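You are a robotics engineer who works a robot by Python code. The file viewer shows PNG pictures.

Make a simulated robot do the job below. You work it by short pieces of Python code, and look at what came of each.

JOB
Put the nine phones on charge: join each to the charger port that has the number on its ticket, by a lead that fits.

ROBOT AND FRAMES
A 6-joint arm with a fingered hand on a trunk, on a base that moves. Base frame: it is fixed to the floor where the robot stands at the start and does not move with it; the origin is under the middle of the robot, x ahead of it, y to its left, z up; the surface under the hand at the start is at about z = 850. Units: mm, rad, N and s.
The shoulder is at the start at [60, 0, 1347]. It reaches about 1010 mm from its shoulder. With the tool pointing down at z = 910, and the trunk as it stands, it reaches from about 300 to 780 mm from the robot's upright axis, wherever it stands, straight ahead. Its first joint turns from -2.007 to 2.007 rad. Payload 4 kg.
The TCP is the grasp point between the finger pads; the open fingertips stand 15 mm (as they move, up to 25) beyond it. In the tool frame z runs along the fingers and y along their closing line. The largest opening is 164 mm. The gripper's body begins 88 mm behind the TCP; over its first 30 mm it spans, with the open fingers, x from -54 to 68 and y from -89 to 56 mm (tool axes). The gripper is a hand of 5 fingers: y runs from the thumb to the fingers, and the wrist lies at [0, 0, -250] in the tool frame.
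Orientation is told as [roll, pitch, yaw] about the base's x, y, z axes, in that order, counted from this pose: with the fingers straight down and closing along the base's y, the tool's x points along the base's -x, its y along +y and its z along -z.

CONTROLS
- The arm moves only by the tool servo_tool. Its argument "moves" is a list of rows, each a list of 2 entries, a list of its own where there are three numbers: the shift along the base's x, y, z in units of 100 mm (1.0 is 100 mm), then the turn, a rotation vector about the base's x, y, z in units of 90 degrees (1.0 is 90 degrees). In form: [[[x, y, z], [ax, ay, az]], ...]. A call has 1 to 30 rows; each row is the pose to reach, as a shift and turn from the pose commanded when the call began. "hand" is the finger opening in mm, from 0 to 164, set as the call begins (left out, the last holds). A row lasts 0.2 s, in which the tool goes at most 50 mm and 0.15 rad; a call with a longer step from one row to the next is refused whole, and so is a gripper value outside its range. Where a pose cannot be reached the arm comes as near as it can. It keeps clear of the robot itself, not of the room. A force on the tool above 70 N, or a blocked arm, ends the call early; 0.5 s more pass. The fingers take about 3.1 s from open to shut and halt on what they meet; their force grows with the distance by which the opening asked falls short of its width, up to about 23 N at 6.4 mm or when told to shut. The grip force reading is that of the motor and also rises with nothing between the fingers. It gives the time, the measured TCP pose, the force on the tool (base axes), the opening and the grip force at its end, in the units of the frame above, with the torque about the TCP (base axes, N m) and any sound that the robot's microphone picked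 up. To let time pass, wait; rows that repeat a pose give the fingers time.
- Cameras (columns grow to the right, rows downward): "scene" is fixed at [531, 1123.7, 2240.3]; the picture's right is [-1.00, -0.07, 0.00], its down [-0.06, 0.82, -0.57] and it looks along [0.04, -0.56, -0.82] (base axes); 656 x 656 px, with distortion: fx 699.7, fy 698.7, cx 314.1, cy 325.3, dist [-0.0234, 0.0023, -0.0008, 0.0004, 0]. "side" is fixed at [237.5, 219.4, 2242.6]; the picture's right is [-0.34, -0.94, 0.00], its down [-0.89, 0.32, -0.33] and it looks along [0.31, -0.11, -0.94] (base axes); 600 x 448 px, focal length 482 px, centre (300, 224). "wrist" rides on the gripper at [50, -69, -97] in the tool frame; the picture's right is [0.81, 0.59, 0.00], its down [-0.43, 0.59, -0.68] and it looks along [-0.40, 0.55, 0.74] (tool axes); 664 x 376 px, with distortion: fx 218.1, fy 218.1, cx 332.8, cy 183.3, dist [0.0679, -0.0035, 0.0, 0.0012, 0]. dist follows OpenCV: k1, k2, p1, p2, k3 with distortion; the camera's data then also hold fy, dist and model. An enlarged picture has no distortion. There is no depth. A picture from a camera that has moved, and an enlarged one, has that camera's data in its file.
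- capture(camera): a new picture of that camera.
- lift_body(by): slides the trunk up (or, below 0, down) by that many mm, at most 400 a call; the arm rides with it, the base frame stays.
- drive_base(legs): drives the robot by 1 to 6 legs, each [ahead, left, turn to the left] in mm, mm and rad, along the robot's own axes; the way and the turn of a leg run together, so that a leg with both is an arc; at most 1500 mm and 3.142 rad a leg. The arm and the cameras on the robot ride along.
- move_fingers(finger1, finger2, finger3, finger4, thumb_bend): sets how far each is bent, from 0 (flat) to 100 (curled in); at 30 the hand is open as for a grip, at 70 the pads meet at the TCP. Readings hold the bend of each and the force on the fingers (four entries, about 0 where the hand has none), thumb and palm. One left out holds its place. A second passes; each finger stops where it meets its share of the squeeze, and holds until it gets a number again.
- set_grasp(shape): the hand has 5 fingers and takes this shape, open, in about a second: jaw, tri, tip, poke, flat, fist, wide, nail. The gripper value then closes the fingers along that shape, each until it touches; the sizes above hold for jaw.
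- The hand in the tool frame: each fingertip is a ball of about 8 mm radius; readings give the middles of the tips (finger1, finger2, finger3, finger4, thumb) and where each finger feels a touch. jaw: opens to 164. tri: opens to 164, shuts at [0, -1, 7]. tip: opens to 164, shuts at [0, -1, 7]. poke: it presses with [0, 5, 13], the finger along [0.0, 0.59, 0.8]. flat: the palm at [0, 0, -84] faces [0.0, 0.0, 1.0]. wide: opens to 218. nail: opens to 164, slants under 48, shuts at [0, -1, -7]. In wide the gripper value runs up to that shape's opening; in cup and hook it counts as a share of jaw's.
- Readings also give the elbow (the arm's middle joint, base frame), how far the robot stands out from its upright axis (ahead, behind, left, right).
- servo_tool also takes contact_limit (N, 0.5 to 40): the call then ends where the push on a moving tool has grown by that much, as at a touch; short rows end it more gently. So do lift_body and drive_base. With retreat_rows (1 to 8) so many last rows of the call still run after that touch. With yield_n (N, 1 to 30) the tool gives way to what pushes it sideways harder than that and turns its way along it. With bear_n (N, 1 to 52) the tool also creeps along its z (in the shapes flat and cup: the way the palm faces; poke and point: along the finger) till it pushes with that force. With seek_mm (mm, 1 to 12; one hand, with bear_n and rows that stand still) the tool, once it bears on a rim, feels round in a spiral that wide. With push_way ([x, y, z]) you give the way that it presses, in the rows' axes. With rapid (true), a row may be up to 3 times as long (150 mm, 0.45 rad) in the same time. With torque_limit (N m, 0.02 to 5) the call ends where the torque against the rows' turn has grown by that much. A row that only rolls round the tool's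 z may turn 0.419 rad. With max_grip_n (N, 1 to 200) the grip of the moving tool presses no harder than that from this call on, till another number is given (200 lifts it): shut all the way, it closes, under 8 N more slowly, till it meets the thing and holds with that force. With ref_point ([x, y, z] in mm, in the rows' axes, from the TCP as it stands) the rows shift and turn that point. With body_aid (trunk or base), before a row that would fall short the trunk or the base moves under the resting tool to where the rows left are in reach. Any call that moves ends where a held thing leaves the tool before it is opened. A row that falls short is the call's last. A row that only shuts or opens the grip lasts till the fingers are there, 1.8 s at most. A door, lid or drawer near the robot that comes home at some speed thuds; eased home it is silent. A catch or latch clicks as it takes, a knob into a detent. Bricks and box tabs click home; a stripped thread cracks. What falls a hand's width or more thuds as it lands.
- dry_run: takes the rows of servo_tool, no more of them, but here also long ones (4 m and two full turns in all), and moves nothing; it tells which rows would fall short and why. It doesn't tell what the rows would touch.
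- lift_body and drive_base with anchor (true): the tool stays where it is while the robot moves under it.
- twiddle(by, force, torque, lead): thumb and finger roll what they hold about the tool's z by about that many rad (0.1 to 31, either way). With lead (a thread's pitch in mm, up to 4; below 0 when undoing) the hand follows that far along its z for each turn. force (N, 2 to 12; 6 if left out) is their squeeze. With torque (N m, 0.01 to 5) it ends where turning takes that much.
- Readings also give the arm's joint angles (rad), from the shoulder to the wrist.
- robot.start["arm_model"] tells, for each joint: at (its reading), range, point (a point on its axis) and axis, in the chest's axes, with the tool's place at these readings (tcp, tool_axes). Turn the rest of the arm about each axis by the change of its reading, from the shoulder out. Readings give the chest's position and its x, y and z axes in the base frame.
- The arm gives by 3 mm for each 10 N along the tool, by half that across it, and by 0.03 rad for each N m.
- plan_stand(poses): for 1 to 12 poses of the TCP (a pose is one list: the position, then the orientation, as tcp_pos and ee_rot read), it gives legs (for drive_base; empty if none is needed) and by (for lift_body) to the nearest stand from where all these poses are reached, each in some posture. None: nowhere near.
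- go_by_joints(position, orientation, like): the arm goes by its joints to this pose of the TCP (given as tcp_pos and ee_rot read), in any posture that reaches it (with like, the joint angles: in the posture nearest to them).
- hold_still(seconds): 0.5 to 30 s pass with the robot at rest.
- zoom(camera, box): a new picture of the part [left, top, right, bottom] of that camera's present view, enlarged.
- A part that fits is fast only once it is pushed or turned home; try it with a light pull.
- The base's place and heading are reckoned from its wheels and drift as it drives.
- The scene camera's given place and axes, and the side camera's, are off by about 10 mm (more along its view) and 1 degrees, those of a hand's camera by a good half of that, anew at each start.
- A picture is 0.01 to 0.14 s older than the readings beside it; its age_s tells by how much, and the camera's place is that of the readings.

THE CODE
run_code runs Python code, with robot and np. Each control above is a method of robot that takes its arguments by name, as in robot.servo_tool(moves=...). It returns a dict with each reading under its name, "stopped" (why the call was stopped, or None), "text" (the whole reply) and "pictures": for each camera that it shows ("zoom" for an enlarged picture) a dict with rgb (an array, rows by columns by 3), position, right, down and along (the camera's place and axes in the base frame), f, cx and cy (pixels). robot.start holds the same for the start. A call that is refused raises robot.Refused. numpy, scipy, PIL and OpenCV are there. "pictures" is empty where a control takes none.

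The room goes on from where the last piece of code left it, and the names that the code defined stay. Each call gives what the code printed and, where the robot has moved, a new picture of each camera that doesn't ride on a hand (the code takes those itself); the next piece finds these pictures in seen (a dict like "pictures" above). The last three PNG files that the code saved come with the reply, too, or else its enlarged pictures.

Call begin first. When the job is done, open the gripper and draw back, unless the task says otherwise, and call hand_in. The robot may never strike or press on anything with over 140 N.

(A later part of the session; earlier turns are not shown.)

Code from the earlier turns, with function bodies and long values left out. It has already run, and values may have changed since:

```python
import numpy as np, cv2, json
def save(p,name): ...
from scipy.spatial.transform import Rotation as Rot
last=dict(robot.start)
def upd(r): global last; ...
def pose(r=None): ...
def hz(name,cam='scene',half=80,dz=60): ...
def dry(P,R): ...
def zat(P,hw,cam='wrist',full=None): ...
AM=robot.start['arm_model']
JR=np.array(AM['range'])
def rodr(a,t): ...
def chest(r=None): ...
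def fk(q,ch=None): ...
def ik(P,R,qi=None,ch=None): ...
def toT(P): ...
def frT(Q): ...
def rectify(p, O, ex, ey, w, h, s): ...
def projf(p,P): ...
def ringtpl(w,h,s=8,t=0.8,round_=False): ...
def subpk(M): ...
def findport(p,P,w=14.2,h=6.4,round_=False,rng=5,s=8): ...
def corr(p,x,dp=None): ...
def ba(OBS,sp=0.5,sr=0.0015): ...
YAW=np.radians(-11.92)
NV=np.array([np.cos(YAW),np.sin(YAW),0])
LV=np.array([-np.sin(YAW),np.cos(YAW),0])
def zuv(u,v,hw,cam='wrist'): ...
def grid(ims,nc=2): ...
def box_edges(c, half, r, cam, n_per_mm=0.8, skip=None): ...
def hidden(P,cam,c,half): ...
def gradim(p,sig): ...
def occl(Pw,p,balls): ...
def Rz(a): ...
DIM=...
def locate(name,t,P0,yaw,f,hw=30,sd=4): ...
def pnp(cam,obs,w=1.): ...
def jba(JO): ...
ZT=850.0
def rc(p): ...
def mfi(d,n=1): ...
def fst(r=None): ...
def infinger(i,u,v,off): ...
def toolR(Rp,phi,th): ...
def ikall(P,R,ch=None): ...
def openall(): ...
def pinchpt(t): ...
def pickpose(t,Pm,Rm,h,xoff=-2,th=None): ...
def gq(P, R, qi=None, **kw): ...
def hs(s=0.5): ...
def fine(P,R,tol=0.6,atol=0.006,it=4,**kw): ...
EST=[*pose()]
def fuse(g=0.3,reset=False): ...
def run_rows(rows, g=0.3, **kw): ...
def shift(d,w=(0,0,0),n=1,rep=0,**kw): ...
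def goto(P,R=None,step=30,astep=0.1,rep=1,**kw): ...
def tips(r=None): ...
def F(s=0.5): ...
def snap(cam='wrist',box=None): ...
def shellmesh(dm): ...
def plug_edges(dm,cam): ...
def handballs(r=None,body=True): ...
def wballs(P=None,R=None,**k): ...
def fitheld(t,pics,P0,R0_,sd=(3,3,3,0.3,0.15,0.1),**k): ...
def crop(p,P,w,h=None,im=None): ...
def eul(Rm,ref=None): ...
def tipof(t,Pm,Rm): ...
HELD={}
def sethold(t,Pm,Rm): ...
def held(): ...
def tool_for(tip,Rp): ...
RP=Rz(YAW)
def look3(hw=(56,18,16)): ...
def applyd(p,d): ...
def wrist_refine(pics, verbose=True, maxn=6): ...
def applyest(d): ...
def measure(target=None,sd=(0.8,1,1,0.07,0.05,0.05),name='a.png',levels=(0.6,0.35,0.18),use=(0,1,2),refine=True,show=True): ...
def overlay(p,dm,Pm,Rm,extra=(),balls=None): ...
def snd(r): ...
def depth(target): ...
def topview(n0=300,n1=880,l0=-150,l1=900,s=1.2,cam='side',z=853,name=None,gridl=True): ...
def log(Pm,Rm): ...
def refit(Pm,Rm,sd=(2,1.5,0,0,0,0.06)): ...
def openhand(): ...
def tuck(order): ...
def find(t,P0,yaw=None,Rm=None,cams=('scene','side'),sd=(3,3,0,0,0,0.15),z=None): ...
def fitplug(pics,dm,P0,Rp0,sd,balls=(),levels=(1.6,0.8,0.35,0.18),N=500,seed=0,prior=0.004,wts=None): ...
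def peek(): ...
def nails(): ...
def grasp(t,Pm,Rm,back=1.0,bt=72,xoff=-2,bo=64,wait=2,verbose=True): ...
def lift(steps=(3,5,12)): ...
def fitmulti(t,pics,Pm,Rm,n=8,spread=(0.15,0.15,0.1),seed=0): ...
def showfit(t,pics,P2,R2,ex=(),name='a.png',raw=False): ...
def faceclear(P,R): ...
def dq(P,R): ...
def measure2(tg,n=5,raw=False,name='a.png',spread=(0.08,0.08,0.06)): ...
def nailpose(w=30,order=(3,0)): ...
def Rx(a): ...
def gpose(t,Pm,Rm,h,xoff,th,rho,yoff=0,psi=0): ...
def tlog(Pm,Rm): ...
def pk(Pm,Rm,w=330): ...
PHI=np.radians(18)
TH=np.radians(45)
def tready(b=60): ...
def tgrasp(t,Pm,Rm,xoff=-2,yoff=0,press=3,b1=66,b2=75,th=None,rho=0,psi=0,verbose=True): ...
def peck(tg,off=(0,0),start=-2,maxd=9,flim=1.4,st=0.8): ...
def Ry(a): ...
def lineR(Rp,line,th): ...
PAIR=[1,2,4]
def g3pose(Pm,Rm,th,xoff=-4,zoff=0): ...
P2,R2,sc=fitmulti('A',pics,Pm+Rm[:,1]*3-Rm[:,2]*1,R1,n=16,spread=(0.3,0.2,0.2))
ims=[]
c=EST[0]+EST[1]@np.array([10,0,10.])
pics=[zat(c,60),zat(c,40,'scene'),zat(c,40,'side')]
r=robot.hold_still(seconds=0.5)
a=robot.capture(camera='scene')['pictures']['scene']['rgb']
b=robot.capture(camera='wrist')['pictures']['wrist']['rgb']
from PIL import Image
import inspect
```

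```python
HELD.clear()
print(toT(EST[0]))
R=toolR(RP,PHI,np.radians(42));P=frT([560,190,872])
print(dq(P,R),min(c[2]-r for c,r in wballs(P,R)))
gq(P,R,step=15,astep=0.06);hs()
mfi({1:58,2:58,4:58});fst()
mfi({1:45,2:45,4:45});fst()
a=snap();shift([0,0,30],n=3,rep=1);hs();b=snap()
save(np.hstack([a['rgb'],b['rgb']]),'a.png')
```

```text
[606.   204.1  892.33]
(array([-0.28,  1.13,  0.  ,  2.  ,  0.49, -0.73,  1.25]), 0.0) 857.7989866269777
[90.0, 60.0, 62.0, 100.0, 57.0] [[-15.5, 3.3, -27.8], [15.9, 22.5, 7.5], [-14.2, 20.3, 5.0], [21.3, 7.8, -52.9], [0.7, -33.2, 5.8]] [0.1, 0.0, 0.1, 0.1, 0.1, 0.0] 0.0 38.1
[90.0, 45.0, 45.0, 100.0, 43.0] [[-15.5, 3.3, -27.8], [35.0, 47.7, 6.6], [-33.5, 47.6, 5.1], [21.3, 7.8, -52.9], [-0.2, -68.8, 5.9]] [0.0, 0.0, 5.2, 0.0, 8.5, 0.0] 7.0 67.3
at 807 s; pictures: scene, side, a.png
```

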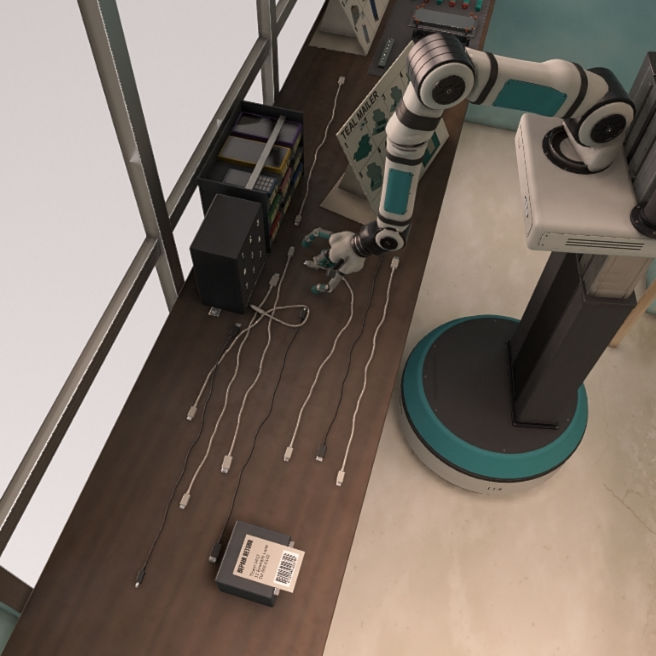

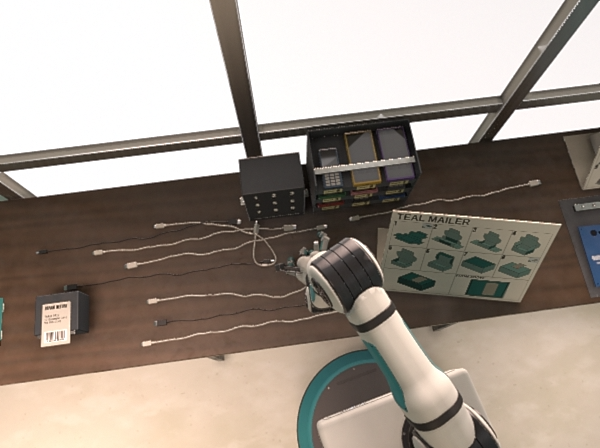

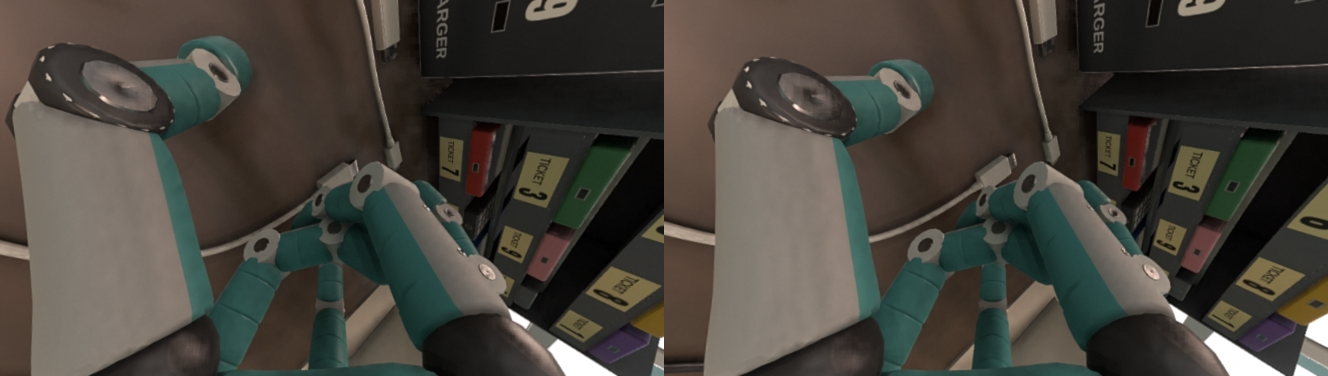

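```python
R=toolR(RP,PHI,np.radians(30));P=frT([520,260,1010])
gq(P,R);openhand()
upd(robot.set_grasp(shape='nail'))
ims=[]
for w in (60,48,40,32,26,20,14,8,0):
    shift([0,0,0],rep=1,hand=w);hs(0.7);print(w,last['grip_width'],last['bend'],last['fingertips'],last['finger forces'])
    if w in(48,20,0):
        z=zat(EST[0]-EST[1][:,2]*40,45,'scene');ims.append(cv2.resize(z['rgb'],(440,440)))
save(grid(ims,3),'a.png');save(snap(),'b.png')
```

```text
60 58.9 [0.0, 57.0, 57.0, 0.0, 50.0] [[112.6, -36.0, -8.9], [21.6, 30.4, -0.9], [-22.6, 30.4, -0.6], [-111.1, -36.9, -9.0], [0.4, -37.8, -0.1]] [0.1, 0.1, 0.1, 0.1, 0.0, 0.0]
48 48.0 [0.0, 63.0, 63.0, 0.0, 52.0] [[111.6, -36.6, -8.3], [18.9, 26.3, -6.3], [-18.2, 25.4, -7.5], [-112.9, -37.2, -10.9], [0.0, -32.0, -6.5]] [0.0, 0.1, 0.0, 0.0, 0.0, 0.1]
40 39.8 [0.0, 65.0, 65.0, 0.0, 54.0] [[113.3, -37.3, -11.6], [15.5, 21.5, -7.1], [-15.9, 23.0, -7.9], [-113.0, -36.3, -11.9], [0.1, -28.4, -8.6]] [0.1, 0.1, 0.0, 0.0, 0.0, 0.1]
32 32.3 [0.0, 68.0, 68.0, 0.0, 56.0] [[111.3, -36.4, -8.7], [14.2, 18.7, -8.0], [-13.9, 18.9, -8.3], [-112.4, -36.2, -11.4], [-0.8, -24.2, -7.1]] [0.0, 0.1, 0.1, 0.0, 0.0, 0.0]
26 26.4 [9.0, 70.0, 70.0, 0.0, 58.0] [[107.4, -34.8, -6.2], [12.0, 16.6, -6.8], [-11.6, 15.9, -8.6], [-111.8, -35.8, -9.9], [0.4, -21.1, -8.1]] [0.1, 0.0, 0.1, 0.1, 0.1, 0.1]
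20 20.3 [9.0, 71.0, 71.0, 0.0, 59.0] [[107.4, -34.8, -6.2], [9.4, 14.6, -7.8], [-11.9, 15.6, -7.8], [-113.3, -35.8, -10.9], [-0.4, -18.7, -8.1]] [0.1, 0.0, 0.0, 0.1, 0.0, 0.1]
14 13.7 [9.0, 73.0, 72.0, 0.0, 61.0] [[107.6, -35.2, -7.2], [9.0, 11.9, -8.2], [-9.6, 11.8, -6.8], [-111.4, -36.4, -11.0], [-0.1, -14.7, -6.4]] [0.0, 0.1, 0.1, 0.1, 0.1, 0.0]
8 8.0 [0.0, 73.0, 73.0, 2.0, 62.0] [[112.1, -36.0, -10.1], [6.5, 9.9, -6.3], [-6.9, 10.2, -6.7], [-110.2, -34.5, -7.8], [0.1, -12.3, -8.2]] [0.0, 0.0, 0.1, 0.0, 0.0, 0.1]
0 0.0 [17.0, 75.0, 75.0, 18.0, 90.0] [[98.4, -31.5, 0.0], [6.1, 3.5, -6.6], [-6.0, 4.1, -6.9], [-99.1, -31.9, 0.2], [-0.2, -5.4, -8.4]] [0.0, 0.0, 0.1, 0.0, 0.1, 0.1]
at 841 s; pictures: scene, side, a.png, b.png
```

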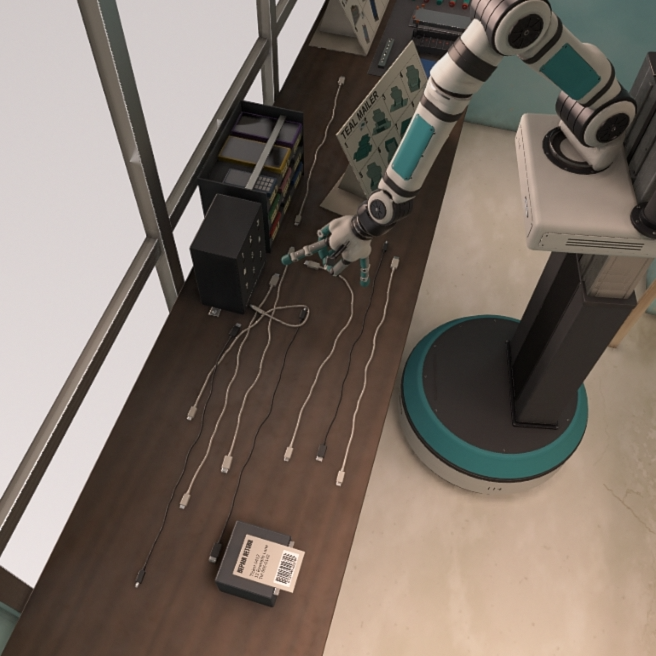

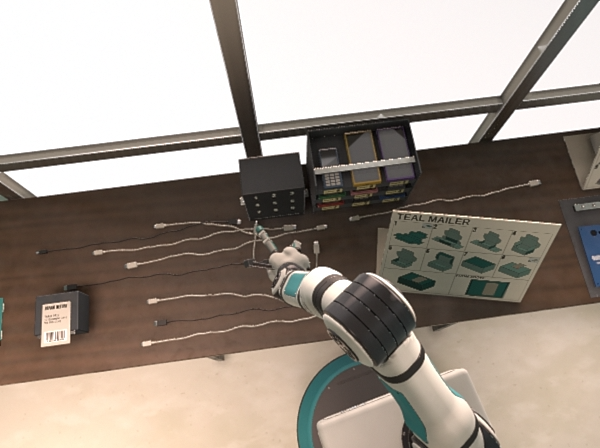

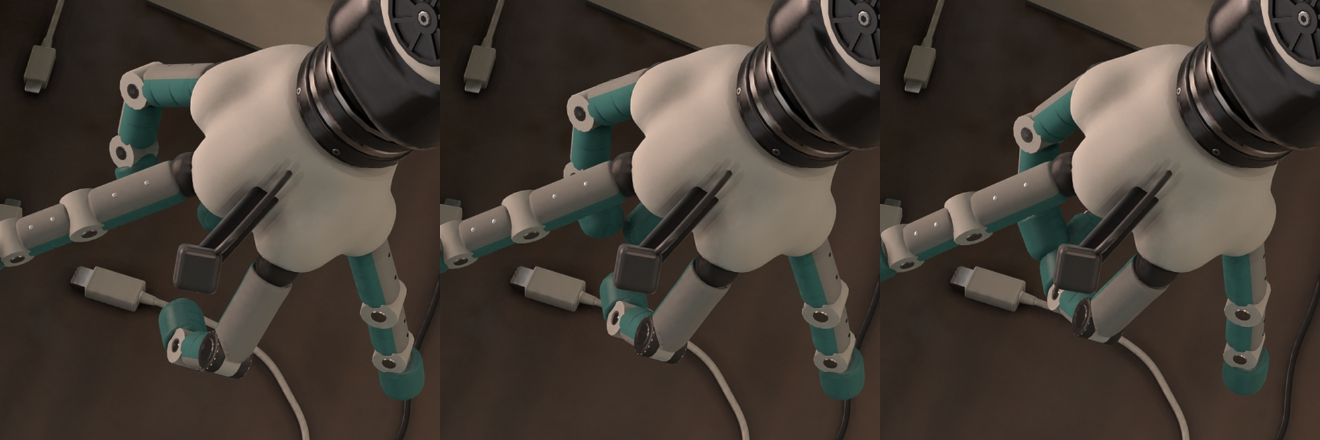

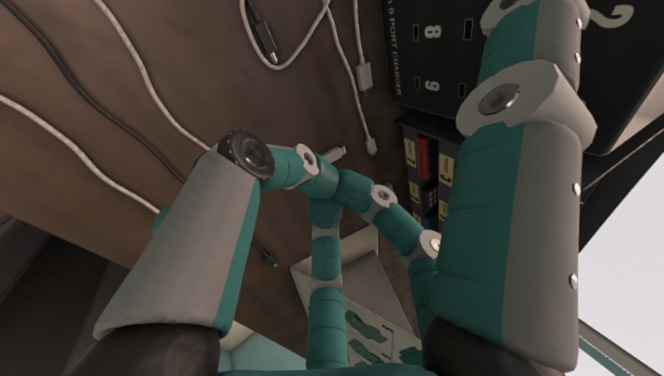

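```python
shift([0,0,0],rep=1,hand=100);hs(1);upd(robot.set_grasp(shape='jaw'));mfi({i:30 for i in range(5)})
tuck([3,0,1]);tready();fst()
PAIR=[2,4]
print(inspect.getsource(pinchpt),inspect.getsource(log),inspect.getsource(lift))
topview(450,720,60,420,s=2.5,cam='scene',name='b.png')
```

```text
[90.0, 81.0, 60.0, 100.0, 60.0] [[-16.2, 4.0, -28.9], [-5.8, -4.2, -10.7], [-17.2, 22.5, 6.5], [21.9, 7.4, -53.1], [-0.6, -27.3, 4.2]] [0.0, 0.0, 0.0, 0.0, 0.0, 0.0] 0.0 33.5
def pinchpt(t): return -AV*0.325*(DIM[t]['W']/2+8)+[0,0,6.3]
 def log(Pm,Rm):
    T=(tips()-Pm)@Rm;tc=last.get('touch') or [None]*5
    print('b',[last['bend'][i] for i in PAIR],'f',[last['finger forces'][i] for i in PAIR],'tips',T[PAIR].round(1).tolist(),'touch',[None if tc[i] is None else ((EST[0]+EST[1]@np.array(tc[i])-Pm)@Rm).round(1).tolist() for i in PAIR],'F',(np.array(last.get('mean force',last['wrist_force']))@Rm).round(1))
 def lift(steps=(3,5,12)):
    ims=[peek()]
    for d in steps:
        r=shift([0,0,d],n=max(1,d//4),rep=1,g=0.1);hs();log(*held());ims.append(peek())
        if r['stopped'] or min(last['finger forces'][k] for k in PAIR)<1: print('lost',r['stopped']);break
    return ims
at 868 s; pictures: scene, side, b.png
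```

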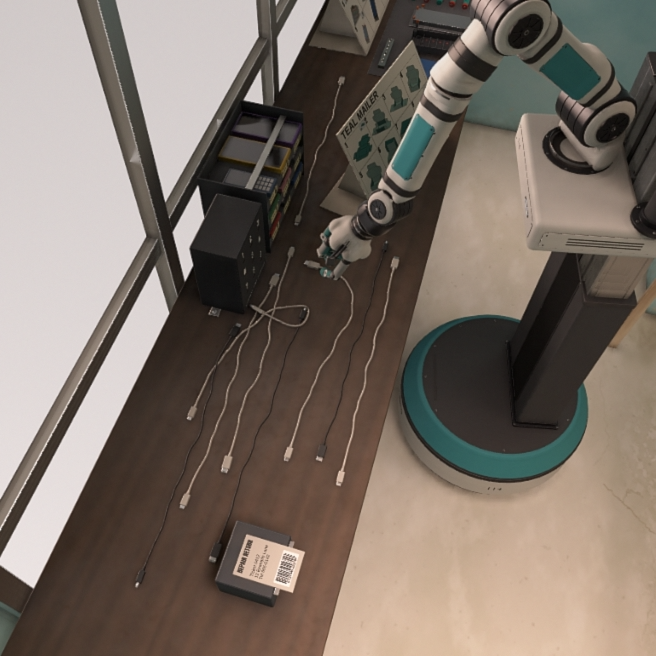

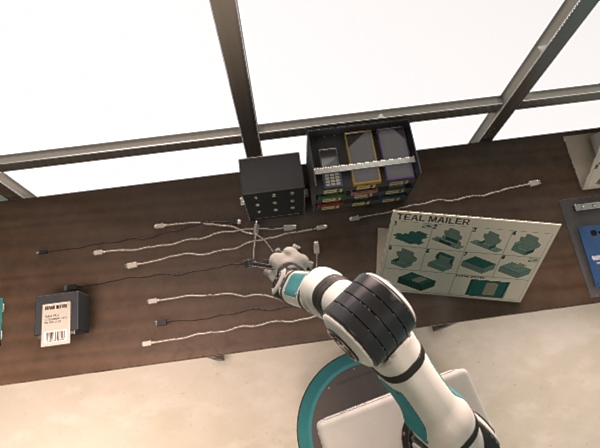

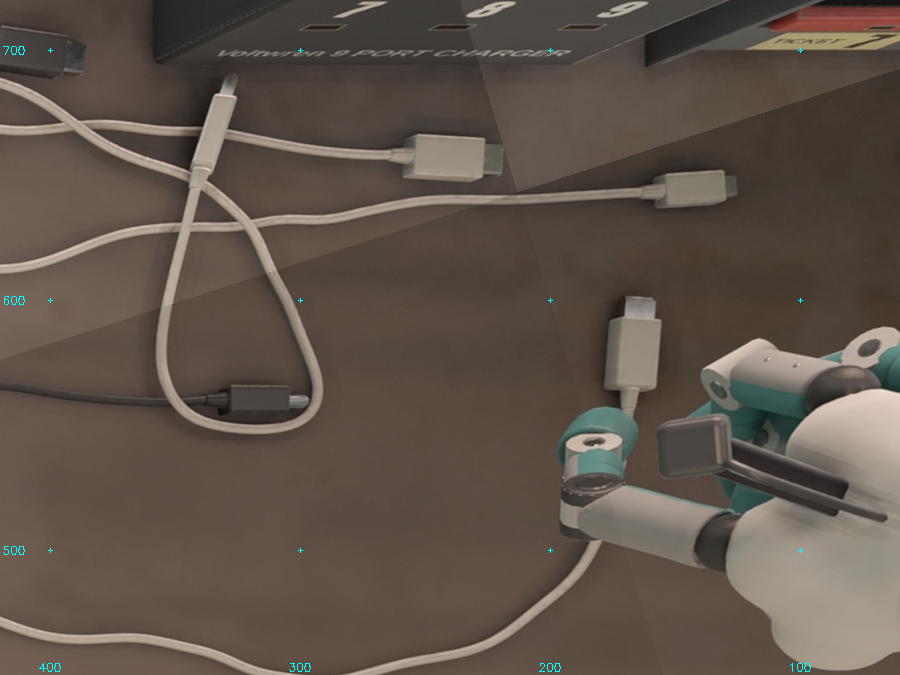

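```python
t='A'
Pm,Rm,ims=find(t,frT([578,167,854]),yaw=YAW-0.05,cams=('scene',))
TH=np.radians(54)
P,R=gpose(t,Pm,Rm,40,-4,TH,0);print(dq(P,R));gq(P,R)
Pm,Rm=tgrasp(t,Pm,Rm,xoff=-4,press=2)
ims=lift()
save(grid(ims,4),'a.png')
```

```text
find A [577.84 167.77 854.  ] [ 0.   0.  -4.3] 0.52
(array([-0.29,  1.14,  0.  ,  2.06,  0.56, -0.99,  1.29]), 0.0)
find A [577.6  169.56 854.  ] [ 0.  0. -5.] 0.55
b [60.0, 60.0] f [2.7, 0.0] tips [[-6.0, -28.1, 2.4], [-8.3, 25.0, 4.2]] touch [[-0.8, -24.7, -5.6], None] F [-0.7  0.8  2.4]
b [64.0, 68.0] f [0.2, 0.0] tips [[-4.3, -20.6, 4.6], [-5.1, 11.9, 8.6]] touch [None, None] F [ 0.2 -0.1  1.5]
b [63.0, 73.0] f [8.6, 12.0] tips [[-1.1, -20.9, 6.6], [-3.5, 3.9, 10.5]] touch [[-0.9, -15.6, 6.5], [-3.6, 2.1, 5.0]] F [-0.1  0.2  0. ]
b [63.0, 73.0] f [8.9, 12.4] tips [[-1.2, -21.5, 5.2], [-3.5, 3.9, 10.5]] touch [[-1.2, -15.4, 3.2], [-2.4, 1.4, 3.2]] F [-0.1 -0.5 -0.3]
b [69.0, 74.0] f [0.1, 0.0] tips [[-4.3, -11.5, 6.5], [-5.5, 0.2, 13.0]] touch [None, None] F [-0.2 -0.1  0. ]
lost stopped in row 2: the held thing left the tool; the commanded pose is now the measured one
at 881 s; pictures: scene, side, a.png
```

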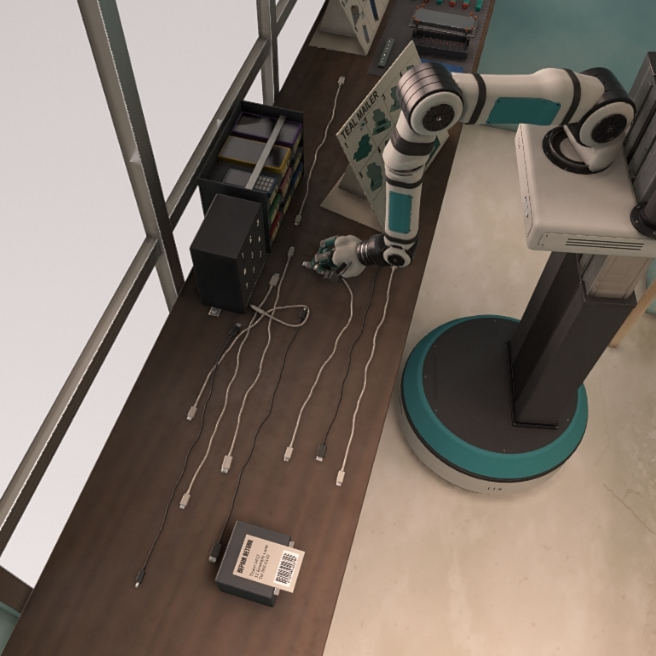

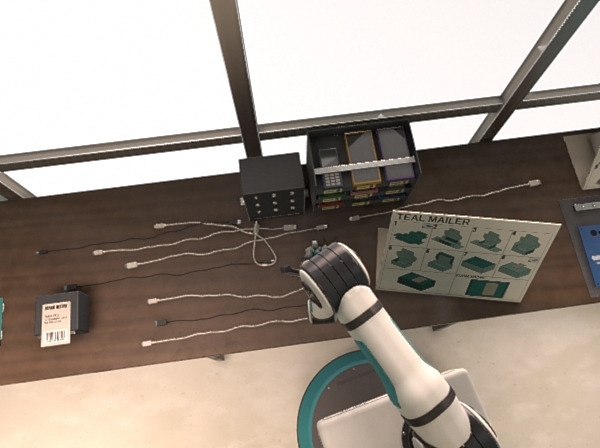

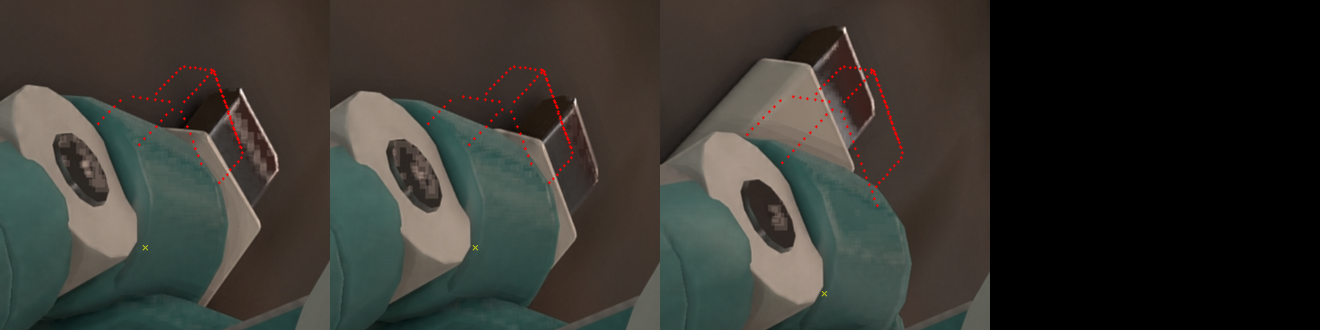

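```python
HELD.clear();shift([0,0,22],n=2,rep=1);tready(62);fst()
Pm,Rm,ims=find(t,Pm,Rm=Rm,cams=('wrist','scene'),sd=(3,3,0,0,0,0.15))
def press(F0,f=3,mx=8,st=0.8):
    d=0
    while d<mx:
        Fm=F()-F0
        if Fm[2]>f: break
        s=st if Fm[2]>0.6 else 1.3
        shift([0,0,-s],rep=1,g=0.1);d+=s
    return d
TH=np.radians(45)
P,R=gpose(t,Pm,Rm,8,-4,TH,0);goto(P,R,step=10,astep=0.05);F0=F()
out=[]
for b in (62,65,67,69,72,75):
    if b>62: mfi({2:b,4:b})
    d=press(F0,3,mx=12 if b==62 else 5);print('b',b,'down',round(d,1),end=' ');tlog(Pm,Rm)
    z=zat(Pm,14,'scene');out.append(cv2.resize(z['rgb'],(330,330)))
sethold(t,Pm,Rm);out.append(peek())
save(grid(out+[out[-1]*0],4),'a.png')
```

```text
[91.0, 81.0, 62.0, 100.0, 62.0] [[-15.7, 4.3, -30.9], [-7.1, -3.8, -12.7], [-14.0, 19.5, 7.3], [21.3, 7.7, -54.0], [0.3, -23.4, 5.1]] [0.0, 0.0, 0.1, 0.0, 0.0, 0.1] 0.0 31.9
find A [581.23 171.39 854.  ] [ 0.   0.  -1.3] 0.47
b 62 down 6.0 b [62.0, 62.0] f [2.5, 0.1] tips [[-7.4, -24.2, 4.2], [-6.5, 22.3, 5.3]] touch [[-3.7, -20.4, -4.6], None] F [0.5 0.1 3.1]
b 65 down 0.8 b [65.0, 66.0] f [2.1, 3.1] tips [[-5.2, -17.9, 5.1], [-8.4, 10.7, 11.6]] touch [[-0.8, -15.1, -5.5], [-8.5, 7.1, 5.3]] F [0.4 0.2 3.3]
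b 67 down 4.0 b [68.0, 66.0] f [4.3, 0.1] tips [[-2.9, -12.7, 5.4], [-11.3, 7.7, 13.0]] touch [[0.2, -9.3, -4.0], None] F [-0.2 -1.5  7.5]
b 69 down 0 b [69.0, 69.0] f [3.1, 9.6] tips [[-2.1, -9.8, 4.3], [-9.5, 5.6, 13.2]] touch [[-2.4, -4.2, 1.0], [-12.5, 4.3, 8.1]] F [ 0.5 -2.1  8.3]
b 72 down 0 b [69.0, 70.0] f [0.0, 11.3] tips [[-2.0, -10.4, 5.7], [-7.4, 0.8, 12.4]] touch [None, [-9.7, 1.3, 8.0]] F [-0.3 -0.6  4.9]
b 75 down 0 b [69.0, 74.0] f [0.0, 0.0] tips [[-0.7, -10.8, 7.1], [-6.8, -0.8, 12.4]] touch [None, None] F [-0.1  0.5  3.5]
at 914 s; pictures: scene, side, a.png
```

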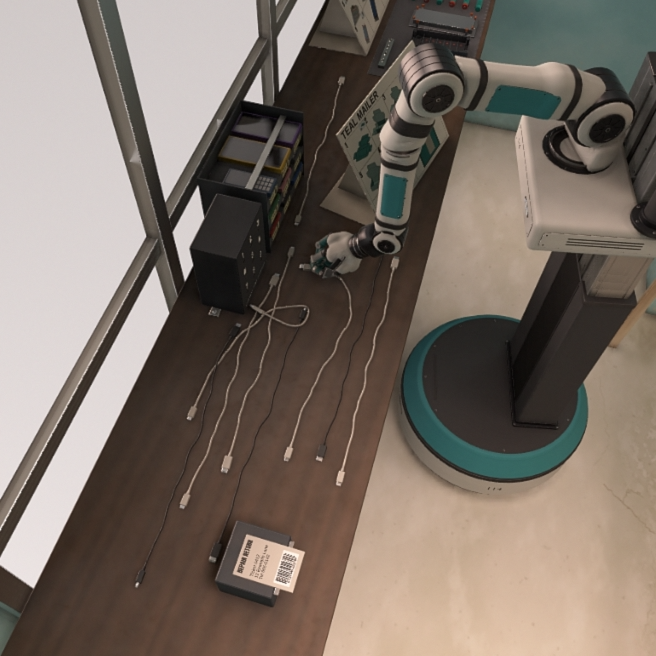

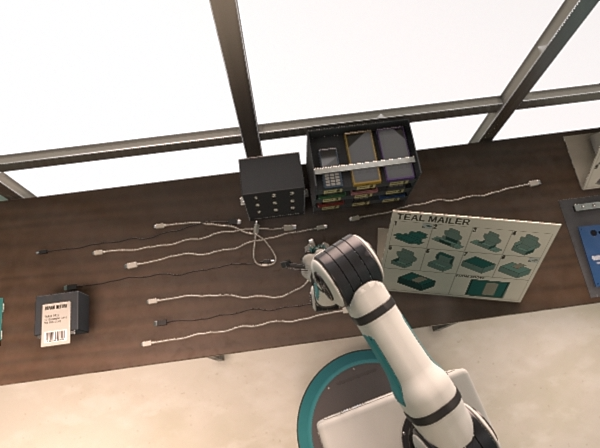

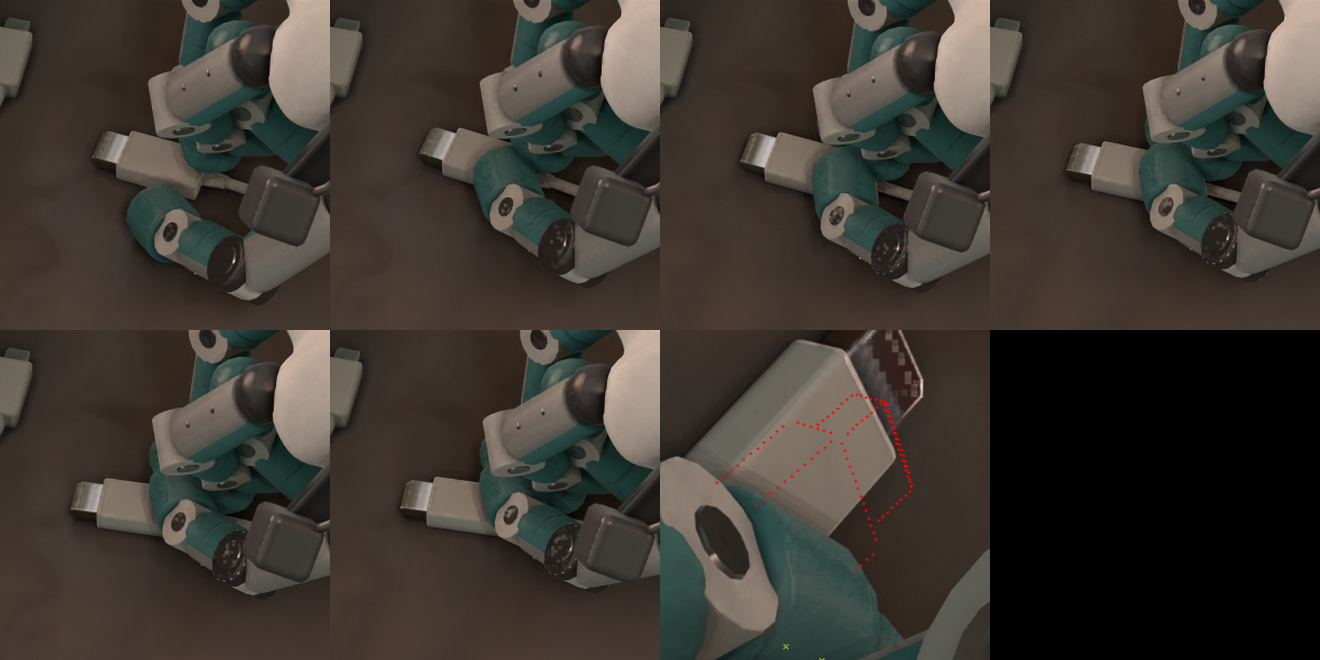

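```python
HELD.clear();mfi({2:62,4:60});shift([0,0,90],n=5,rep=1)
print([ (j['range']) for j in AM['joints']] if 'joints' in AM else AM.keys())
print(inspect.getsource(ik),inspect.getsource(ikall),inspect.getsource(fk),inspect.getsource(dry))
def vR(az):  # hand vertical, thumb towards T-frame azimuth az (deg)
    y=-Rz(YAW+np.radians(az))[:,0];z=np.array([0,0,-1.]);return np.array([np.cross(y,z),y,z]).T
print(last['joint angles'])
for P,az in (([384,106,860],180),([384,106,860],0),([235,230,860],90),([235,230,860],-90),([250,230,820],180),([250,350,820],180),([400,300,950],0)):
    print(P,az,[np.round(q,2).tolist() for q in ikall(frT(P),vR(az))])
topview(200,720,0,800,s=1.4,cam='scene',name='b.png')
```

```text
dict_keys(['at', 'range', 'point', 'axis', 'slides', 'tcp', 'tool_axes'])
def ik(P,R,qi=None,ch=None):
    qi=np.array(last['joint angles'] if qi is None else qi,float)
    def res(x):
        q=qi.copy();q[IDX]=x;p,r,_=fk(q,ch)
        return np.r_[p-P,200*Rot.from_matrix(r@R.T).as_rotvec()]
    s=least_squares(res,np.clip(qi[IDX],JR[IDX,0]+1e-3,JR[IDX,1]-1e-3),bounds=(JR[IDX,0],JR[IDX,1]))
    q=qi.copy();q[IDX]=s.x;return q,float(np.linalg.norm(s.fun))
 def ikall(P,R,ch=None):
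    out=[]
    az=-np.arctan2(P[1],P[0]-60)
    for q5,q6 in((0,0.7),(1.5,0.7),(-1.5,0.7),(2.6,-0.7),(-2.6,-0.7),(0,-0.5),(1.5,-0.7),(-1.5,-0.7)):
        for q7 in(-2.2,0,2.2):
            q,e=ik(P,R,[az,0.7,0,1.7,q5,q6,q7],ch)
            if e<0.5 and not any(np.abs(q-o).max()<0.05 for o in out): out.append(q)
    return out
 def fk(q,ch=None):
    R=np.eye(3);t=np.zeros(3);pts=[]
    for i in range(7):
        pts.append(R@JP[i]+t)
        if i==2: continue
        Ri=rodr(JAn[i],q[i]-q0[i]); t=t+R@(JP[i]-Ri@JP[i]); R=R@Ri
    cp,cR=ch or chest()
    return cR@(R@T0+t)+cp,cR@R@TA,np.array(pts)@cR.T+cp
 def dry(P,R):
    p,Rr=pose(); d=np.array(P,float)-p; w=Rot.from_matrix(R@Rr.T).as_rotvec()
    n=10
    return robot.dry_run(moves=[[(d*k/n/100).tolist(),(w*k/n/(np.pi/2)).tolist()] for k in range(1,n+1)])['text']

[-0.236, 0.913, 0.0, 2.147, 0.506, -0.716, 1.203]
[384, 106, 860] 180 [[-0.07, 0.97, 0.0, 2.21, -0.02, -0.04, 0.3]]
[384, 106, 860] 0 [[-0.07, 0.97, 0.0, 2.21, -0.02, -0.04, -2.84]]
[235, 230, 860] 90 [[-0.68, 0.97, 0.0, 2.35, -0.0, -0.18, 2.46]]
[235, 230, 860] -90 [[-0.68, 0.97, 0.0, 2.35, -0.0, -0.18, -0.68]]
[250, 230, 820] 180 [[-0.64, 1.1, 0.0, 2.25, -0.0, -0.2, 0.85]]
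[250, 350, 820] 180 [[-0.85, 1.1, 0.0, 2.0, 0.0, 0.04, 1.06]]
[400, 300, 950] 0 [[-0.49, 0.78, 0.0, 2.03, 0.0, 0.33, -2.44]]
at 917 s; pictures: scene, side, b.png
```

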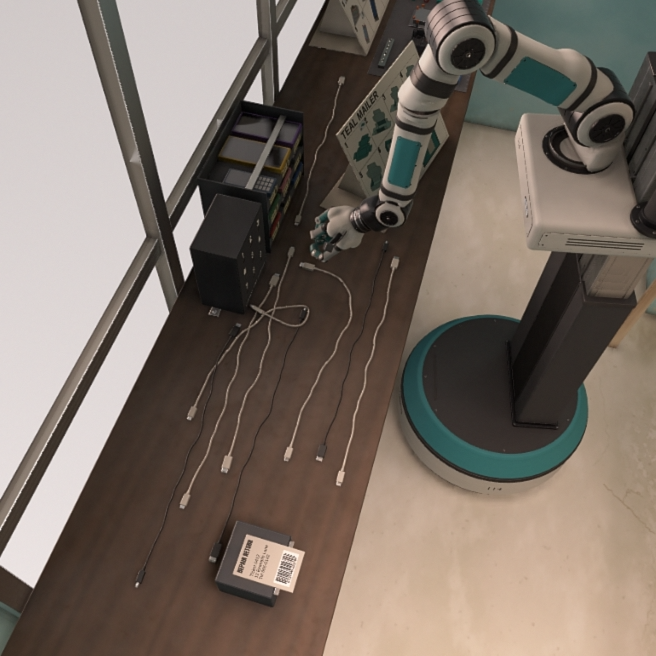

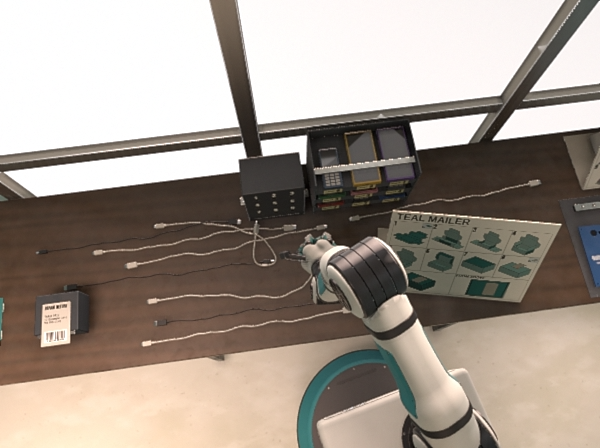

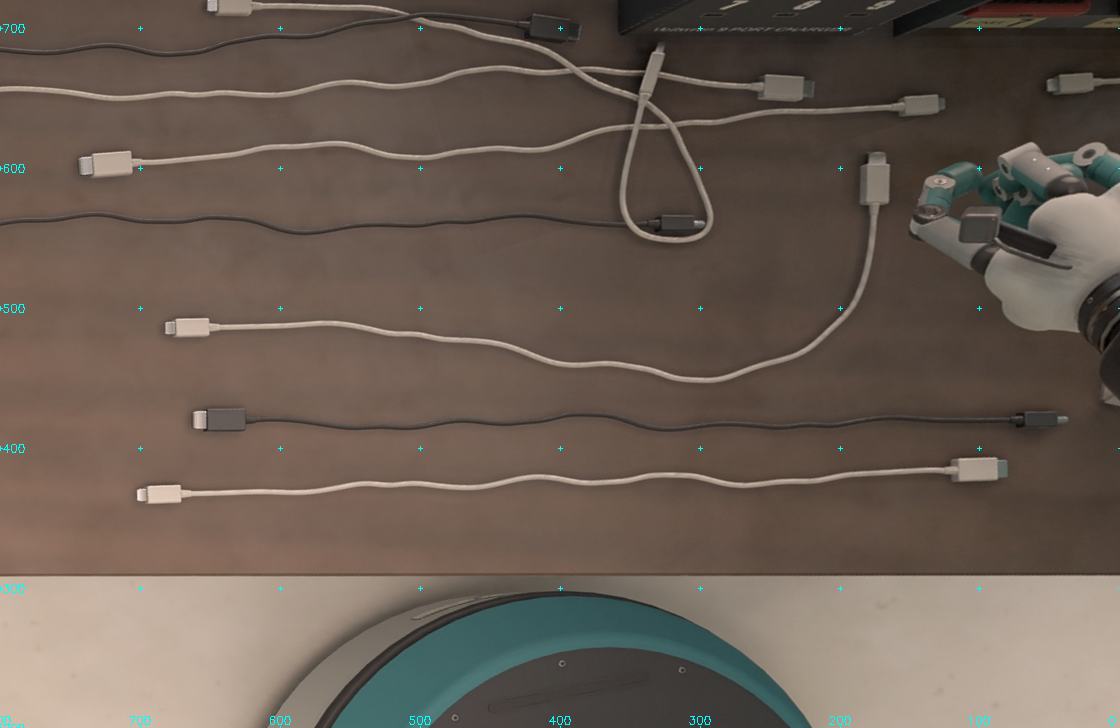

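```python
print(JR.round(2).tolist())
def goq(P,R,like=None,dqmax=0.09,via=None,**kw):
    qa=np.array(last['joint angles'],float);qb,e=ik(P,R,like if like is not None else qa)
    if e>1: print('no ik',e,qb.round(2));return None
    pa,Ra,_=fk(qa);dp=EST[0]-pa;dw=Rot.from_matrix(EST[1]@Ra.T).as_rotvec()
    n=max(2,int(np.ceil(np.abs(qb-qa).max()/dqmax)))
    while True:
        path=[]
        for k in range(1,n+1):
            p,r,_=fk(qa+(qb-qa)*k/n);u=1-k/n;path.append((p+dp*u,Rot.from_rotvec(dw*u).as_matrix()@r))
        pr=[(EST[0],EST[1])]+path
        if max(np.linalg.norm(a[0]-b[0]) for a,b in zip(pr,pr[1:]))<kw.get('step',30) and max(Rot.from_matrix(a[1]@b[1].T).magnitude() for a,b in zip(pr,pr[1:]))<0.12: break
        n=int(n*1.2)+1
    if kw.get('plan'): return path
    return follow(path)
def follow(path,**kw):
    for i in range(0,len(path),20):
        rows=[(p-EST[0],Rot.from_matrix(r@EST[1].T).as_rotvec()) for p,r in path[i:i+20]]
        if i+20>=len(path): rows.append(rows[-1])
        r=run_rows(rows,**kw)
        if r['stopped']: print('STOP',r['stopped'][:150]);return r
    e=np.linalg.norm(pose()[0]-path[-1][0])
    if e>4: print('follow err',e.round(1),r['text'][:150])
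    return r
def pathinfo(path): 
    A=np.array([toT(p) for p,r in path]);print(len(path),'n',A[:,0].min().round(),A[:,0].max().round(),'l',A[:,1].min().round(),A[:,1].max().round(),'z',A[:,2].min().round(),A[:,2].max().round())
P=frT([384,150,940]);R=vR(180)
pa=goq(P,R,like=[-0.07,0.9,0,2.2,0,0,0.3],plan=True);pathinfo(pa);follow(pa);print(last['joint angles'])
openhand();upd(robot.set_grasp(shape='nail'));shift([0,0,0],rep=1,hand=26);hs(1);fst()
t='A';Pm,Rm,ims=find(t,frT([385,103,854]),yaw=YAW-np.pi/2,cams=('scene','wrist'))
save(grid(ims,2),'a.png');save(snap(),'b.png')
```

```text
[[-1.95, 1.95], [-0.31, 2.71], [0.0, 0.0], [0.03, 2.57], [-2.86, 2.86], [-1.41, 1.41], [-3.0, 3.0]]
13 n 384.0 564.0 l 150.0 186.0 z 930.0 950.0
[-0.19, 0.724, 0.0, 2.288, 0.012, 0.133, 0.389]
[0.0, 70.0, 70.0, 0.0, 58.0] [[110.8, -35.7, -8.8], [12.8, 16.7, -7.2], [-12.6, 17.2, -7.3], [-112.7, -35.8, -11.2], [0.3, -20.9, -7.4]] [0.0, 0.0, 0.1, 0.1, 0.0, 0.0] 0.1 25.6
find A [384.19 103.61 854.  ] [  0.    0.  -87.7] 0.5
at 940 s; pictures: scene, side, a.png, b.png
```

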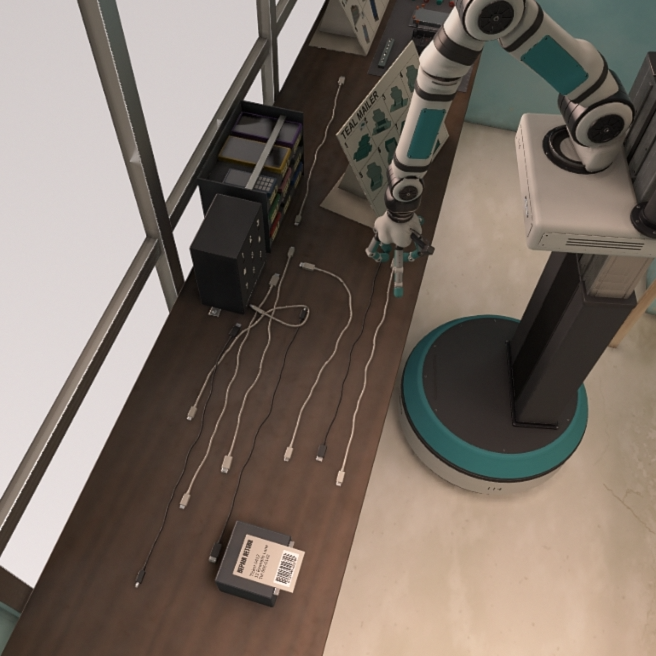

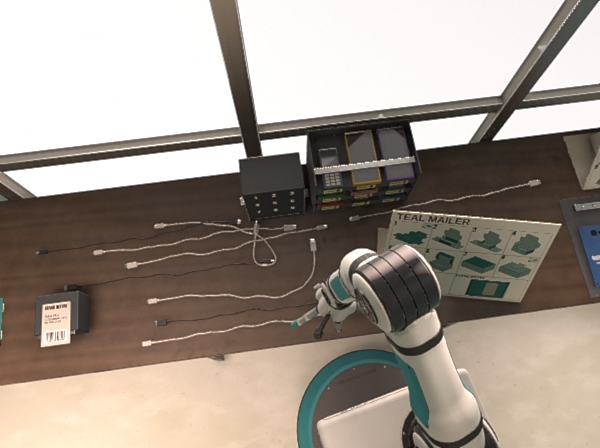

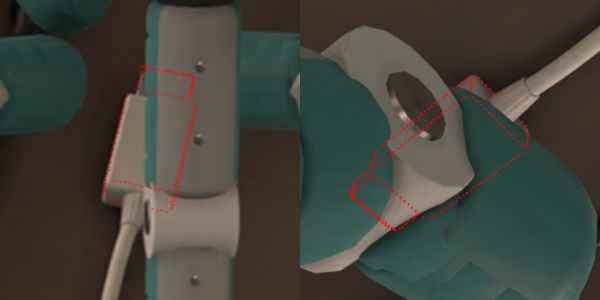

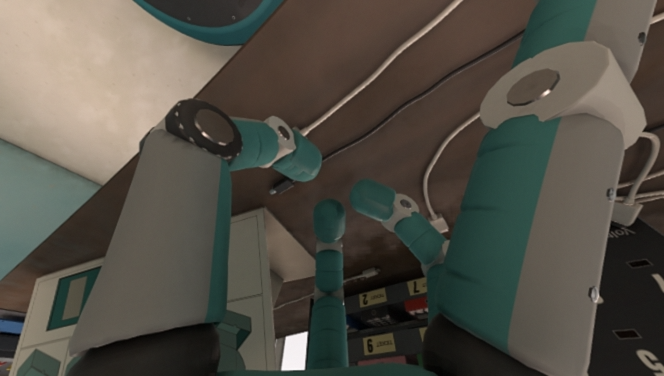

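```python
def nR(Rm,side):  # side=+1: tool x along the plug's nose, -1: against
    x=Rm[:,0]*side;x=np.array([x[0],x[1],0]);x/=np.linalg.norm(x);z=np.array([0,0,-1.]);return np.array([x,np.cross(z,x),z]).T
def npick(t,Pm,Rm,side,xoff=0,g=5,refine=True):
    R=nR(Rm,side);W=DIM[t]['W'];shift([0,0,0],rep=0,hand=W+11)
    P=Pm+Rm[:,0]*xoff+R@[0,1.7,0];P[2]=ZT+22;goto(P,R);hs()
    if refine: Pm,Rm,ims=find(t,Pm,Rm=Rm,cams=('wrist',),sd=(2,2,0,0,0,0.05));R=nR(Rm,side)
    P=Pm+Rm[:,0]*xoff+R@[0,1.7,0];P[2]=ZT+5;goto(P,R,step=10)
    r=shift([0,0,0],rep=5,bear_n=3);print('down',toT(EST[0]),r['wrist_force'],r['finger forces'])
    r=shift([0,0,0],rep=2,bear_n=3,hand=0,max_grip_n=g);fst();sethold(t,Pm,Rm)
    return Pm,Rm
Pm,Rm=npick(t,Pm,Rm,-1)
ims=[peek()]
r=shift([0,0,24],n=3,rep=1);print(r['stopped']);hs();fst();ims.append(peek());print(last.get('touch'))
z=zat(EST[0],14,'scene');ims.append(cv2.resize(z['rgb'],(330,330)))
save(grid(ims,3),'a.png')
```

```text
find A [383.08 103.57 854.  ] [  0.    0.  -88.5] 0.64
down [387.12 104.72 853.1 ] [0.8, 0.7, 0.0] [0.0, 0.0, 0.5, 0.0, 0.0, 0.0]
[12.0, 72.0, 72.0, 14.0, 60.0] [[105.2, -33.9, -4.5], [9.8, 13.3, -7.5], [-9.4, 13.5, -8.2], [-104.4, -34.3, -4.0], [0.0, -15.1, -7.4]] [3.4, 3.2, 2.3, 2.9, 5.6, 0.1] 5.0 15.5
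None
[16.0, 72.0, 72.0, 24.0, 60.0] [[99.7, -33.4, -0.2], [9.0, 12.6, -7.0], [-9.4, 13.5, -8.2], [-92.8, -30.0, 3.5], [-0.2, -15.9, -7.1]] [0.1, 3.6, 2.6, 0.0, 6.5, 0.0] 5.2 15.4
[None, [9.4, 5.7, -3.0], [-9.4, 5.8, -3.4], None, [0.2, -9.7, -7.3]]
at 948 s; pictures: scene, side, a.png
```

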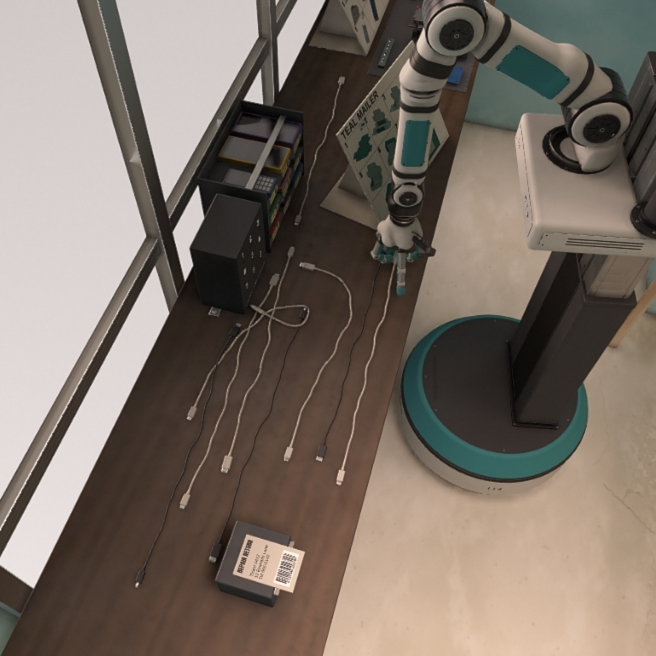

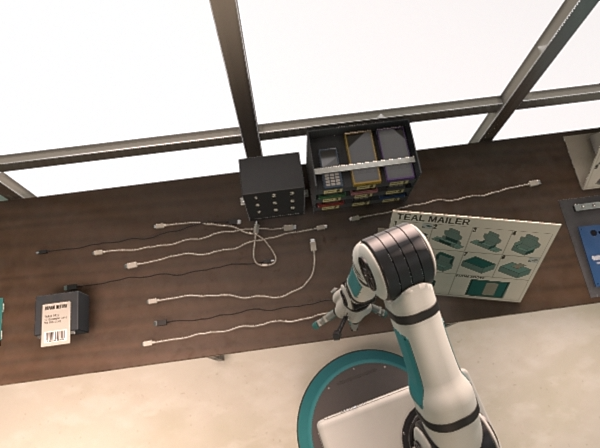

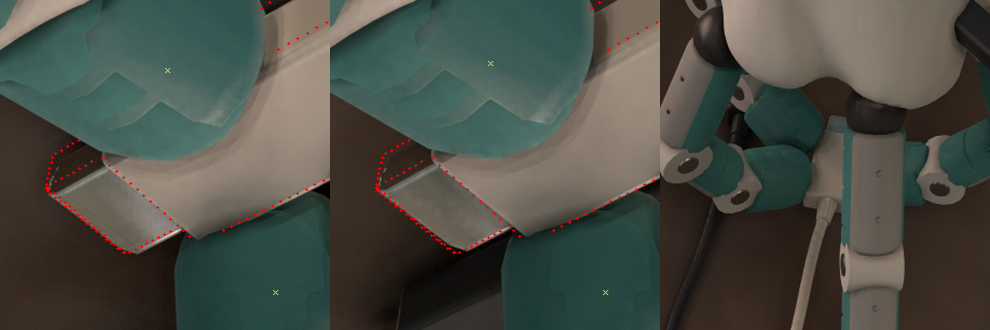

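```python
r=goto(frT([330,170,885]),vR(135),step=15)
r=goto(frT([246,240,880]),vR(90),step=15)
r=goto(frT([246,240,856]),vR(90),step=10);hs();fst();print(last['joint angles'])
z1=zat(EST[0],40,'scene')
shift([0,0,0],rep=2,hand=34);hs(1);shift([0,0,60],n=3,rep=1);HELD.clear();hs(1)
X=frT([260,240,830]);z2=zat(X,30,'scene');z3=zat(X,50,'side');w=snap()
save(grid([cv2.resize(z['rgb'],(440,440)) for z in(z1,z2,z3)],3),'a.png');save(w,'b.png')
```

```text
[16.0, 72.0, 72.0, 24.0, 60.0] [[101.3, -33.7, -0.4], [7.9, 13.5, -7.3], [-8.3, 12.4, -8.0], [-92.8, -30.0, 3.5], [0.0, -14.9, -8.6]] [0.3, 2.4, 2.2, 0.1, 4.9, 0.0] 4.9 14.7
[-0.679, 0.974, 0.0, 2.318, 0.014, -0.159, 2.442]
at 958 s; pictures: scene, side, a.png, b.png
```

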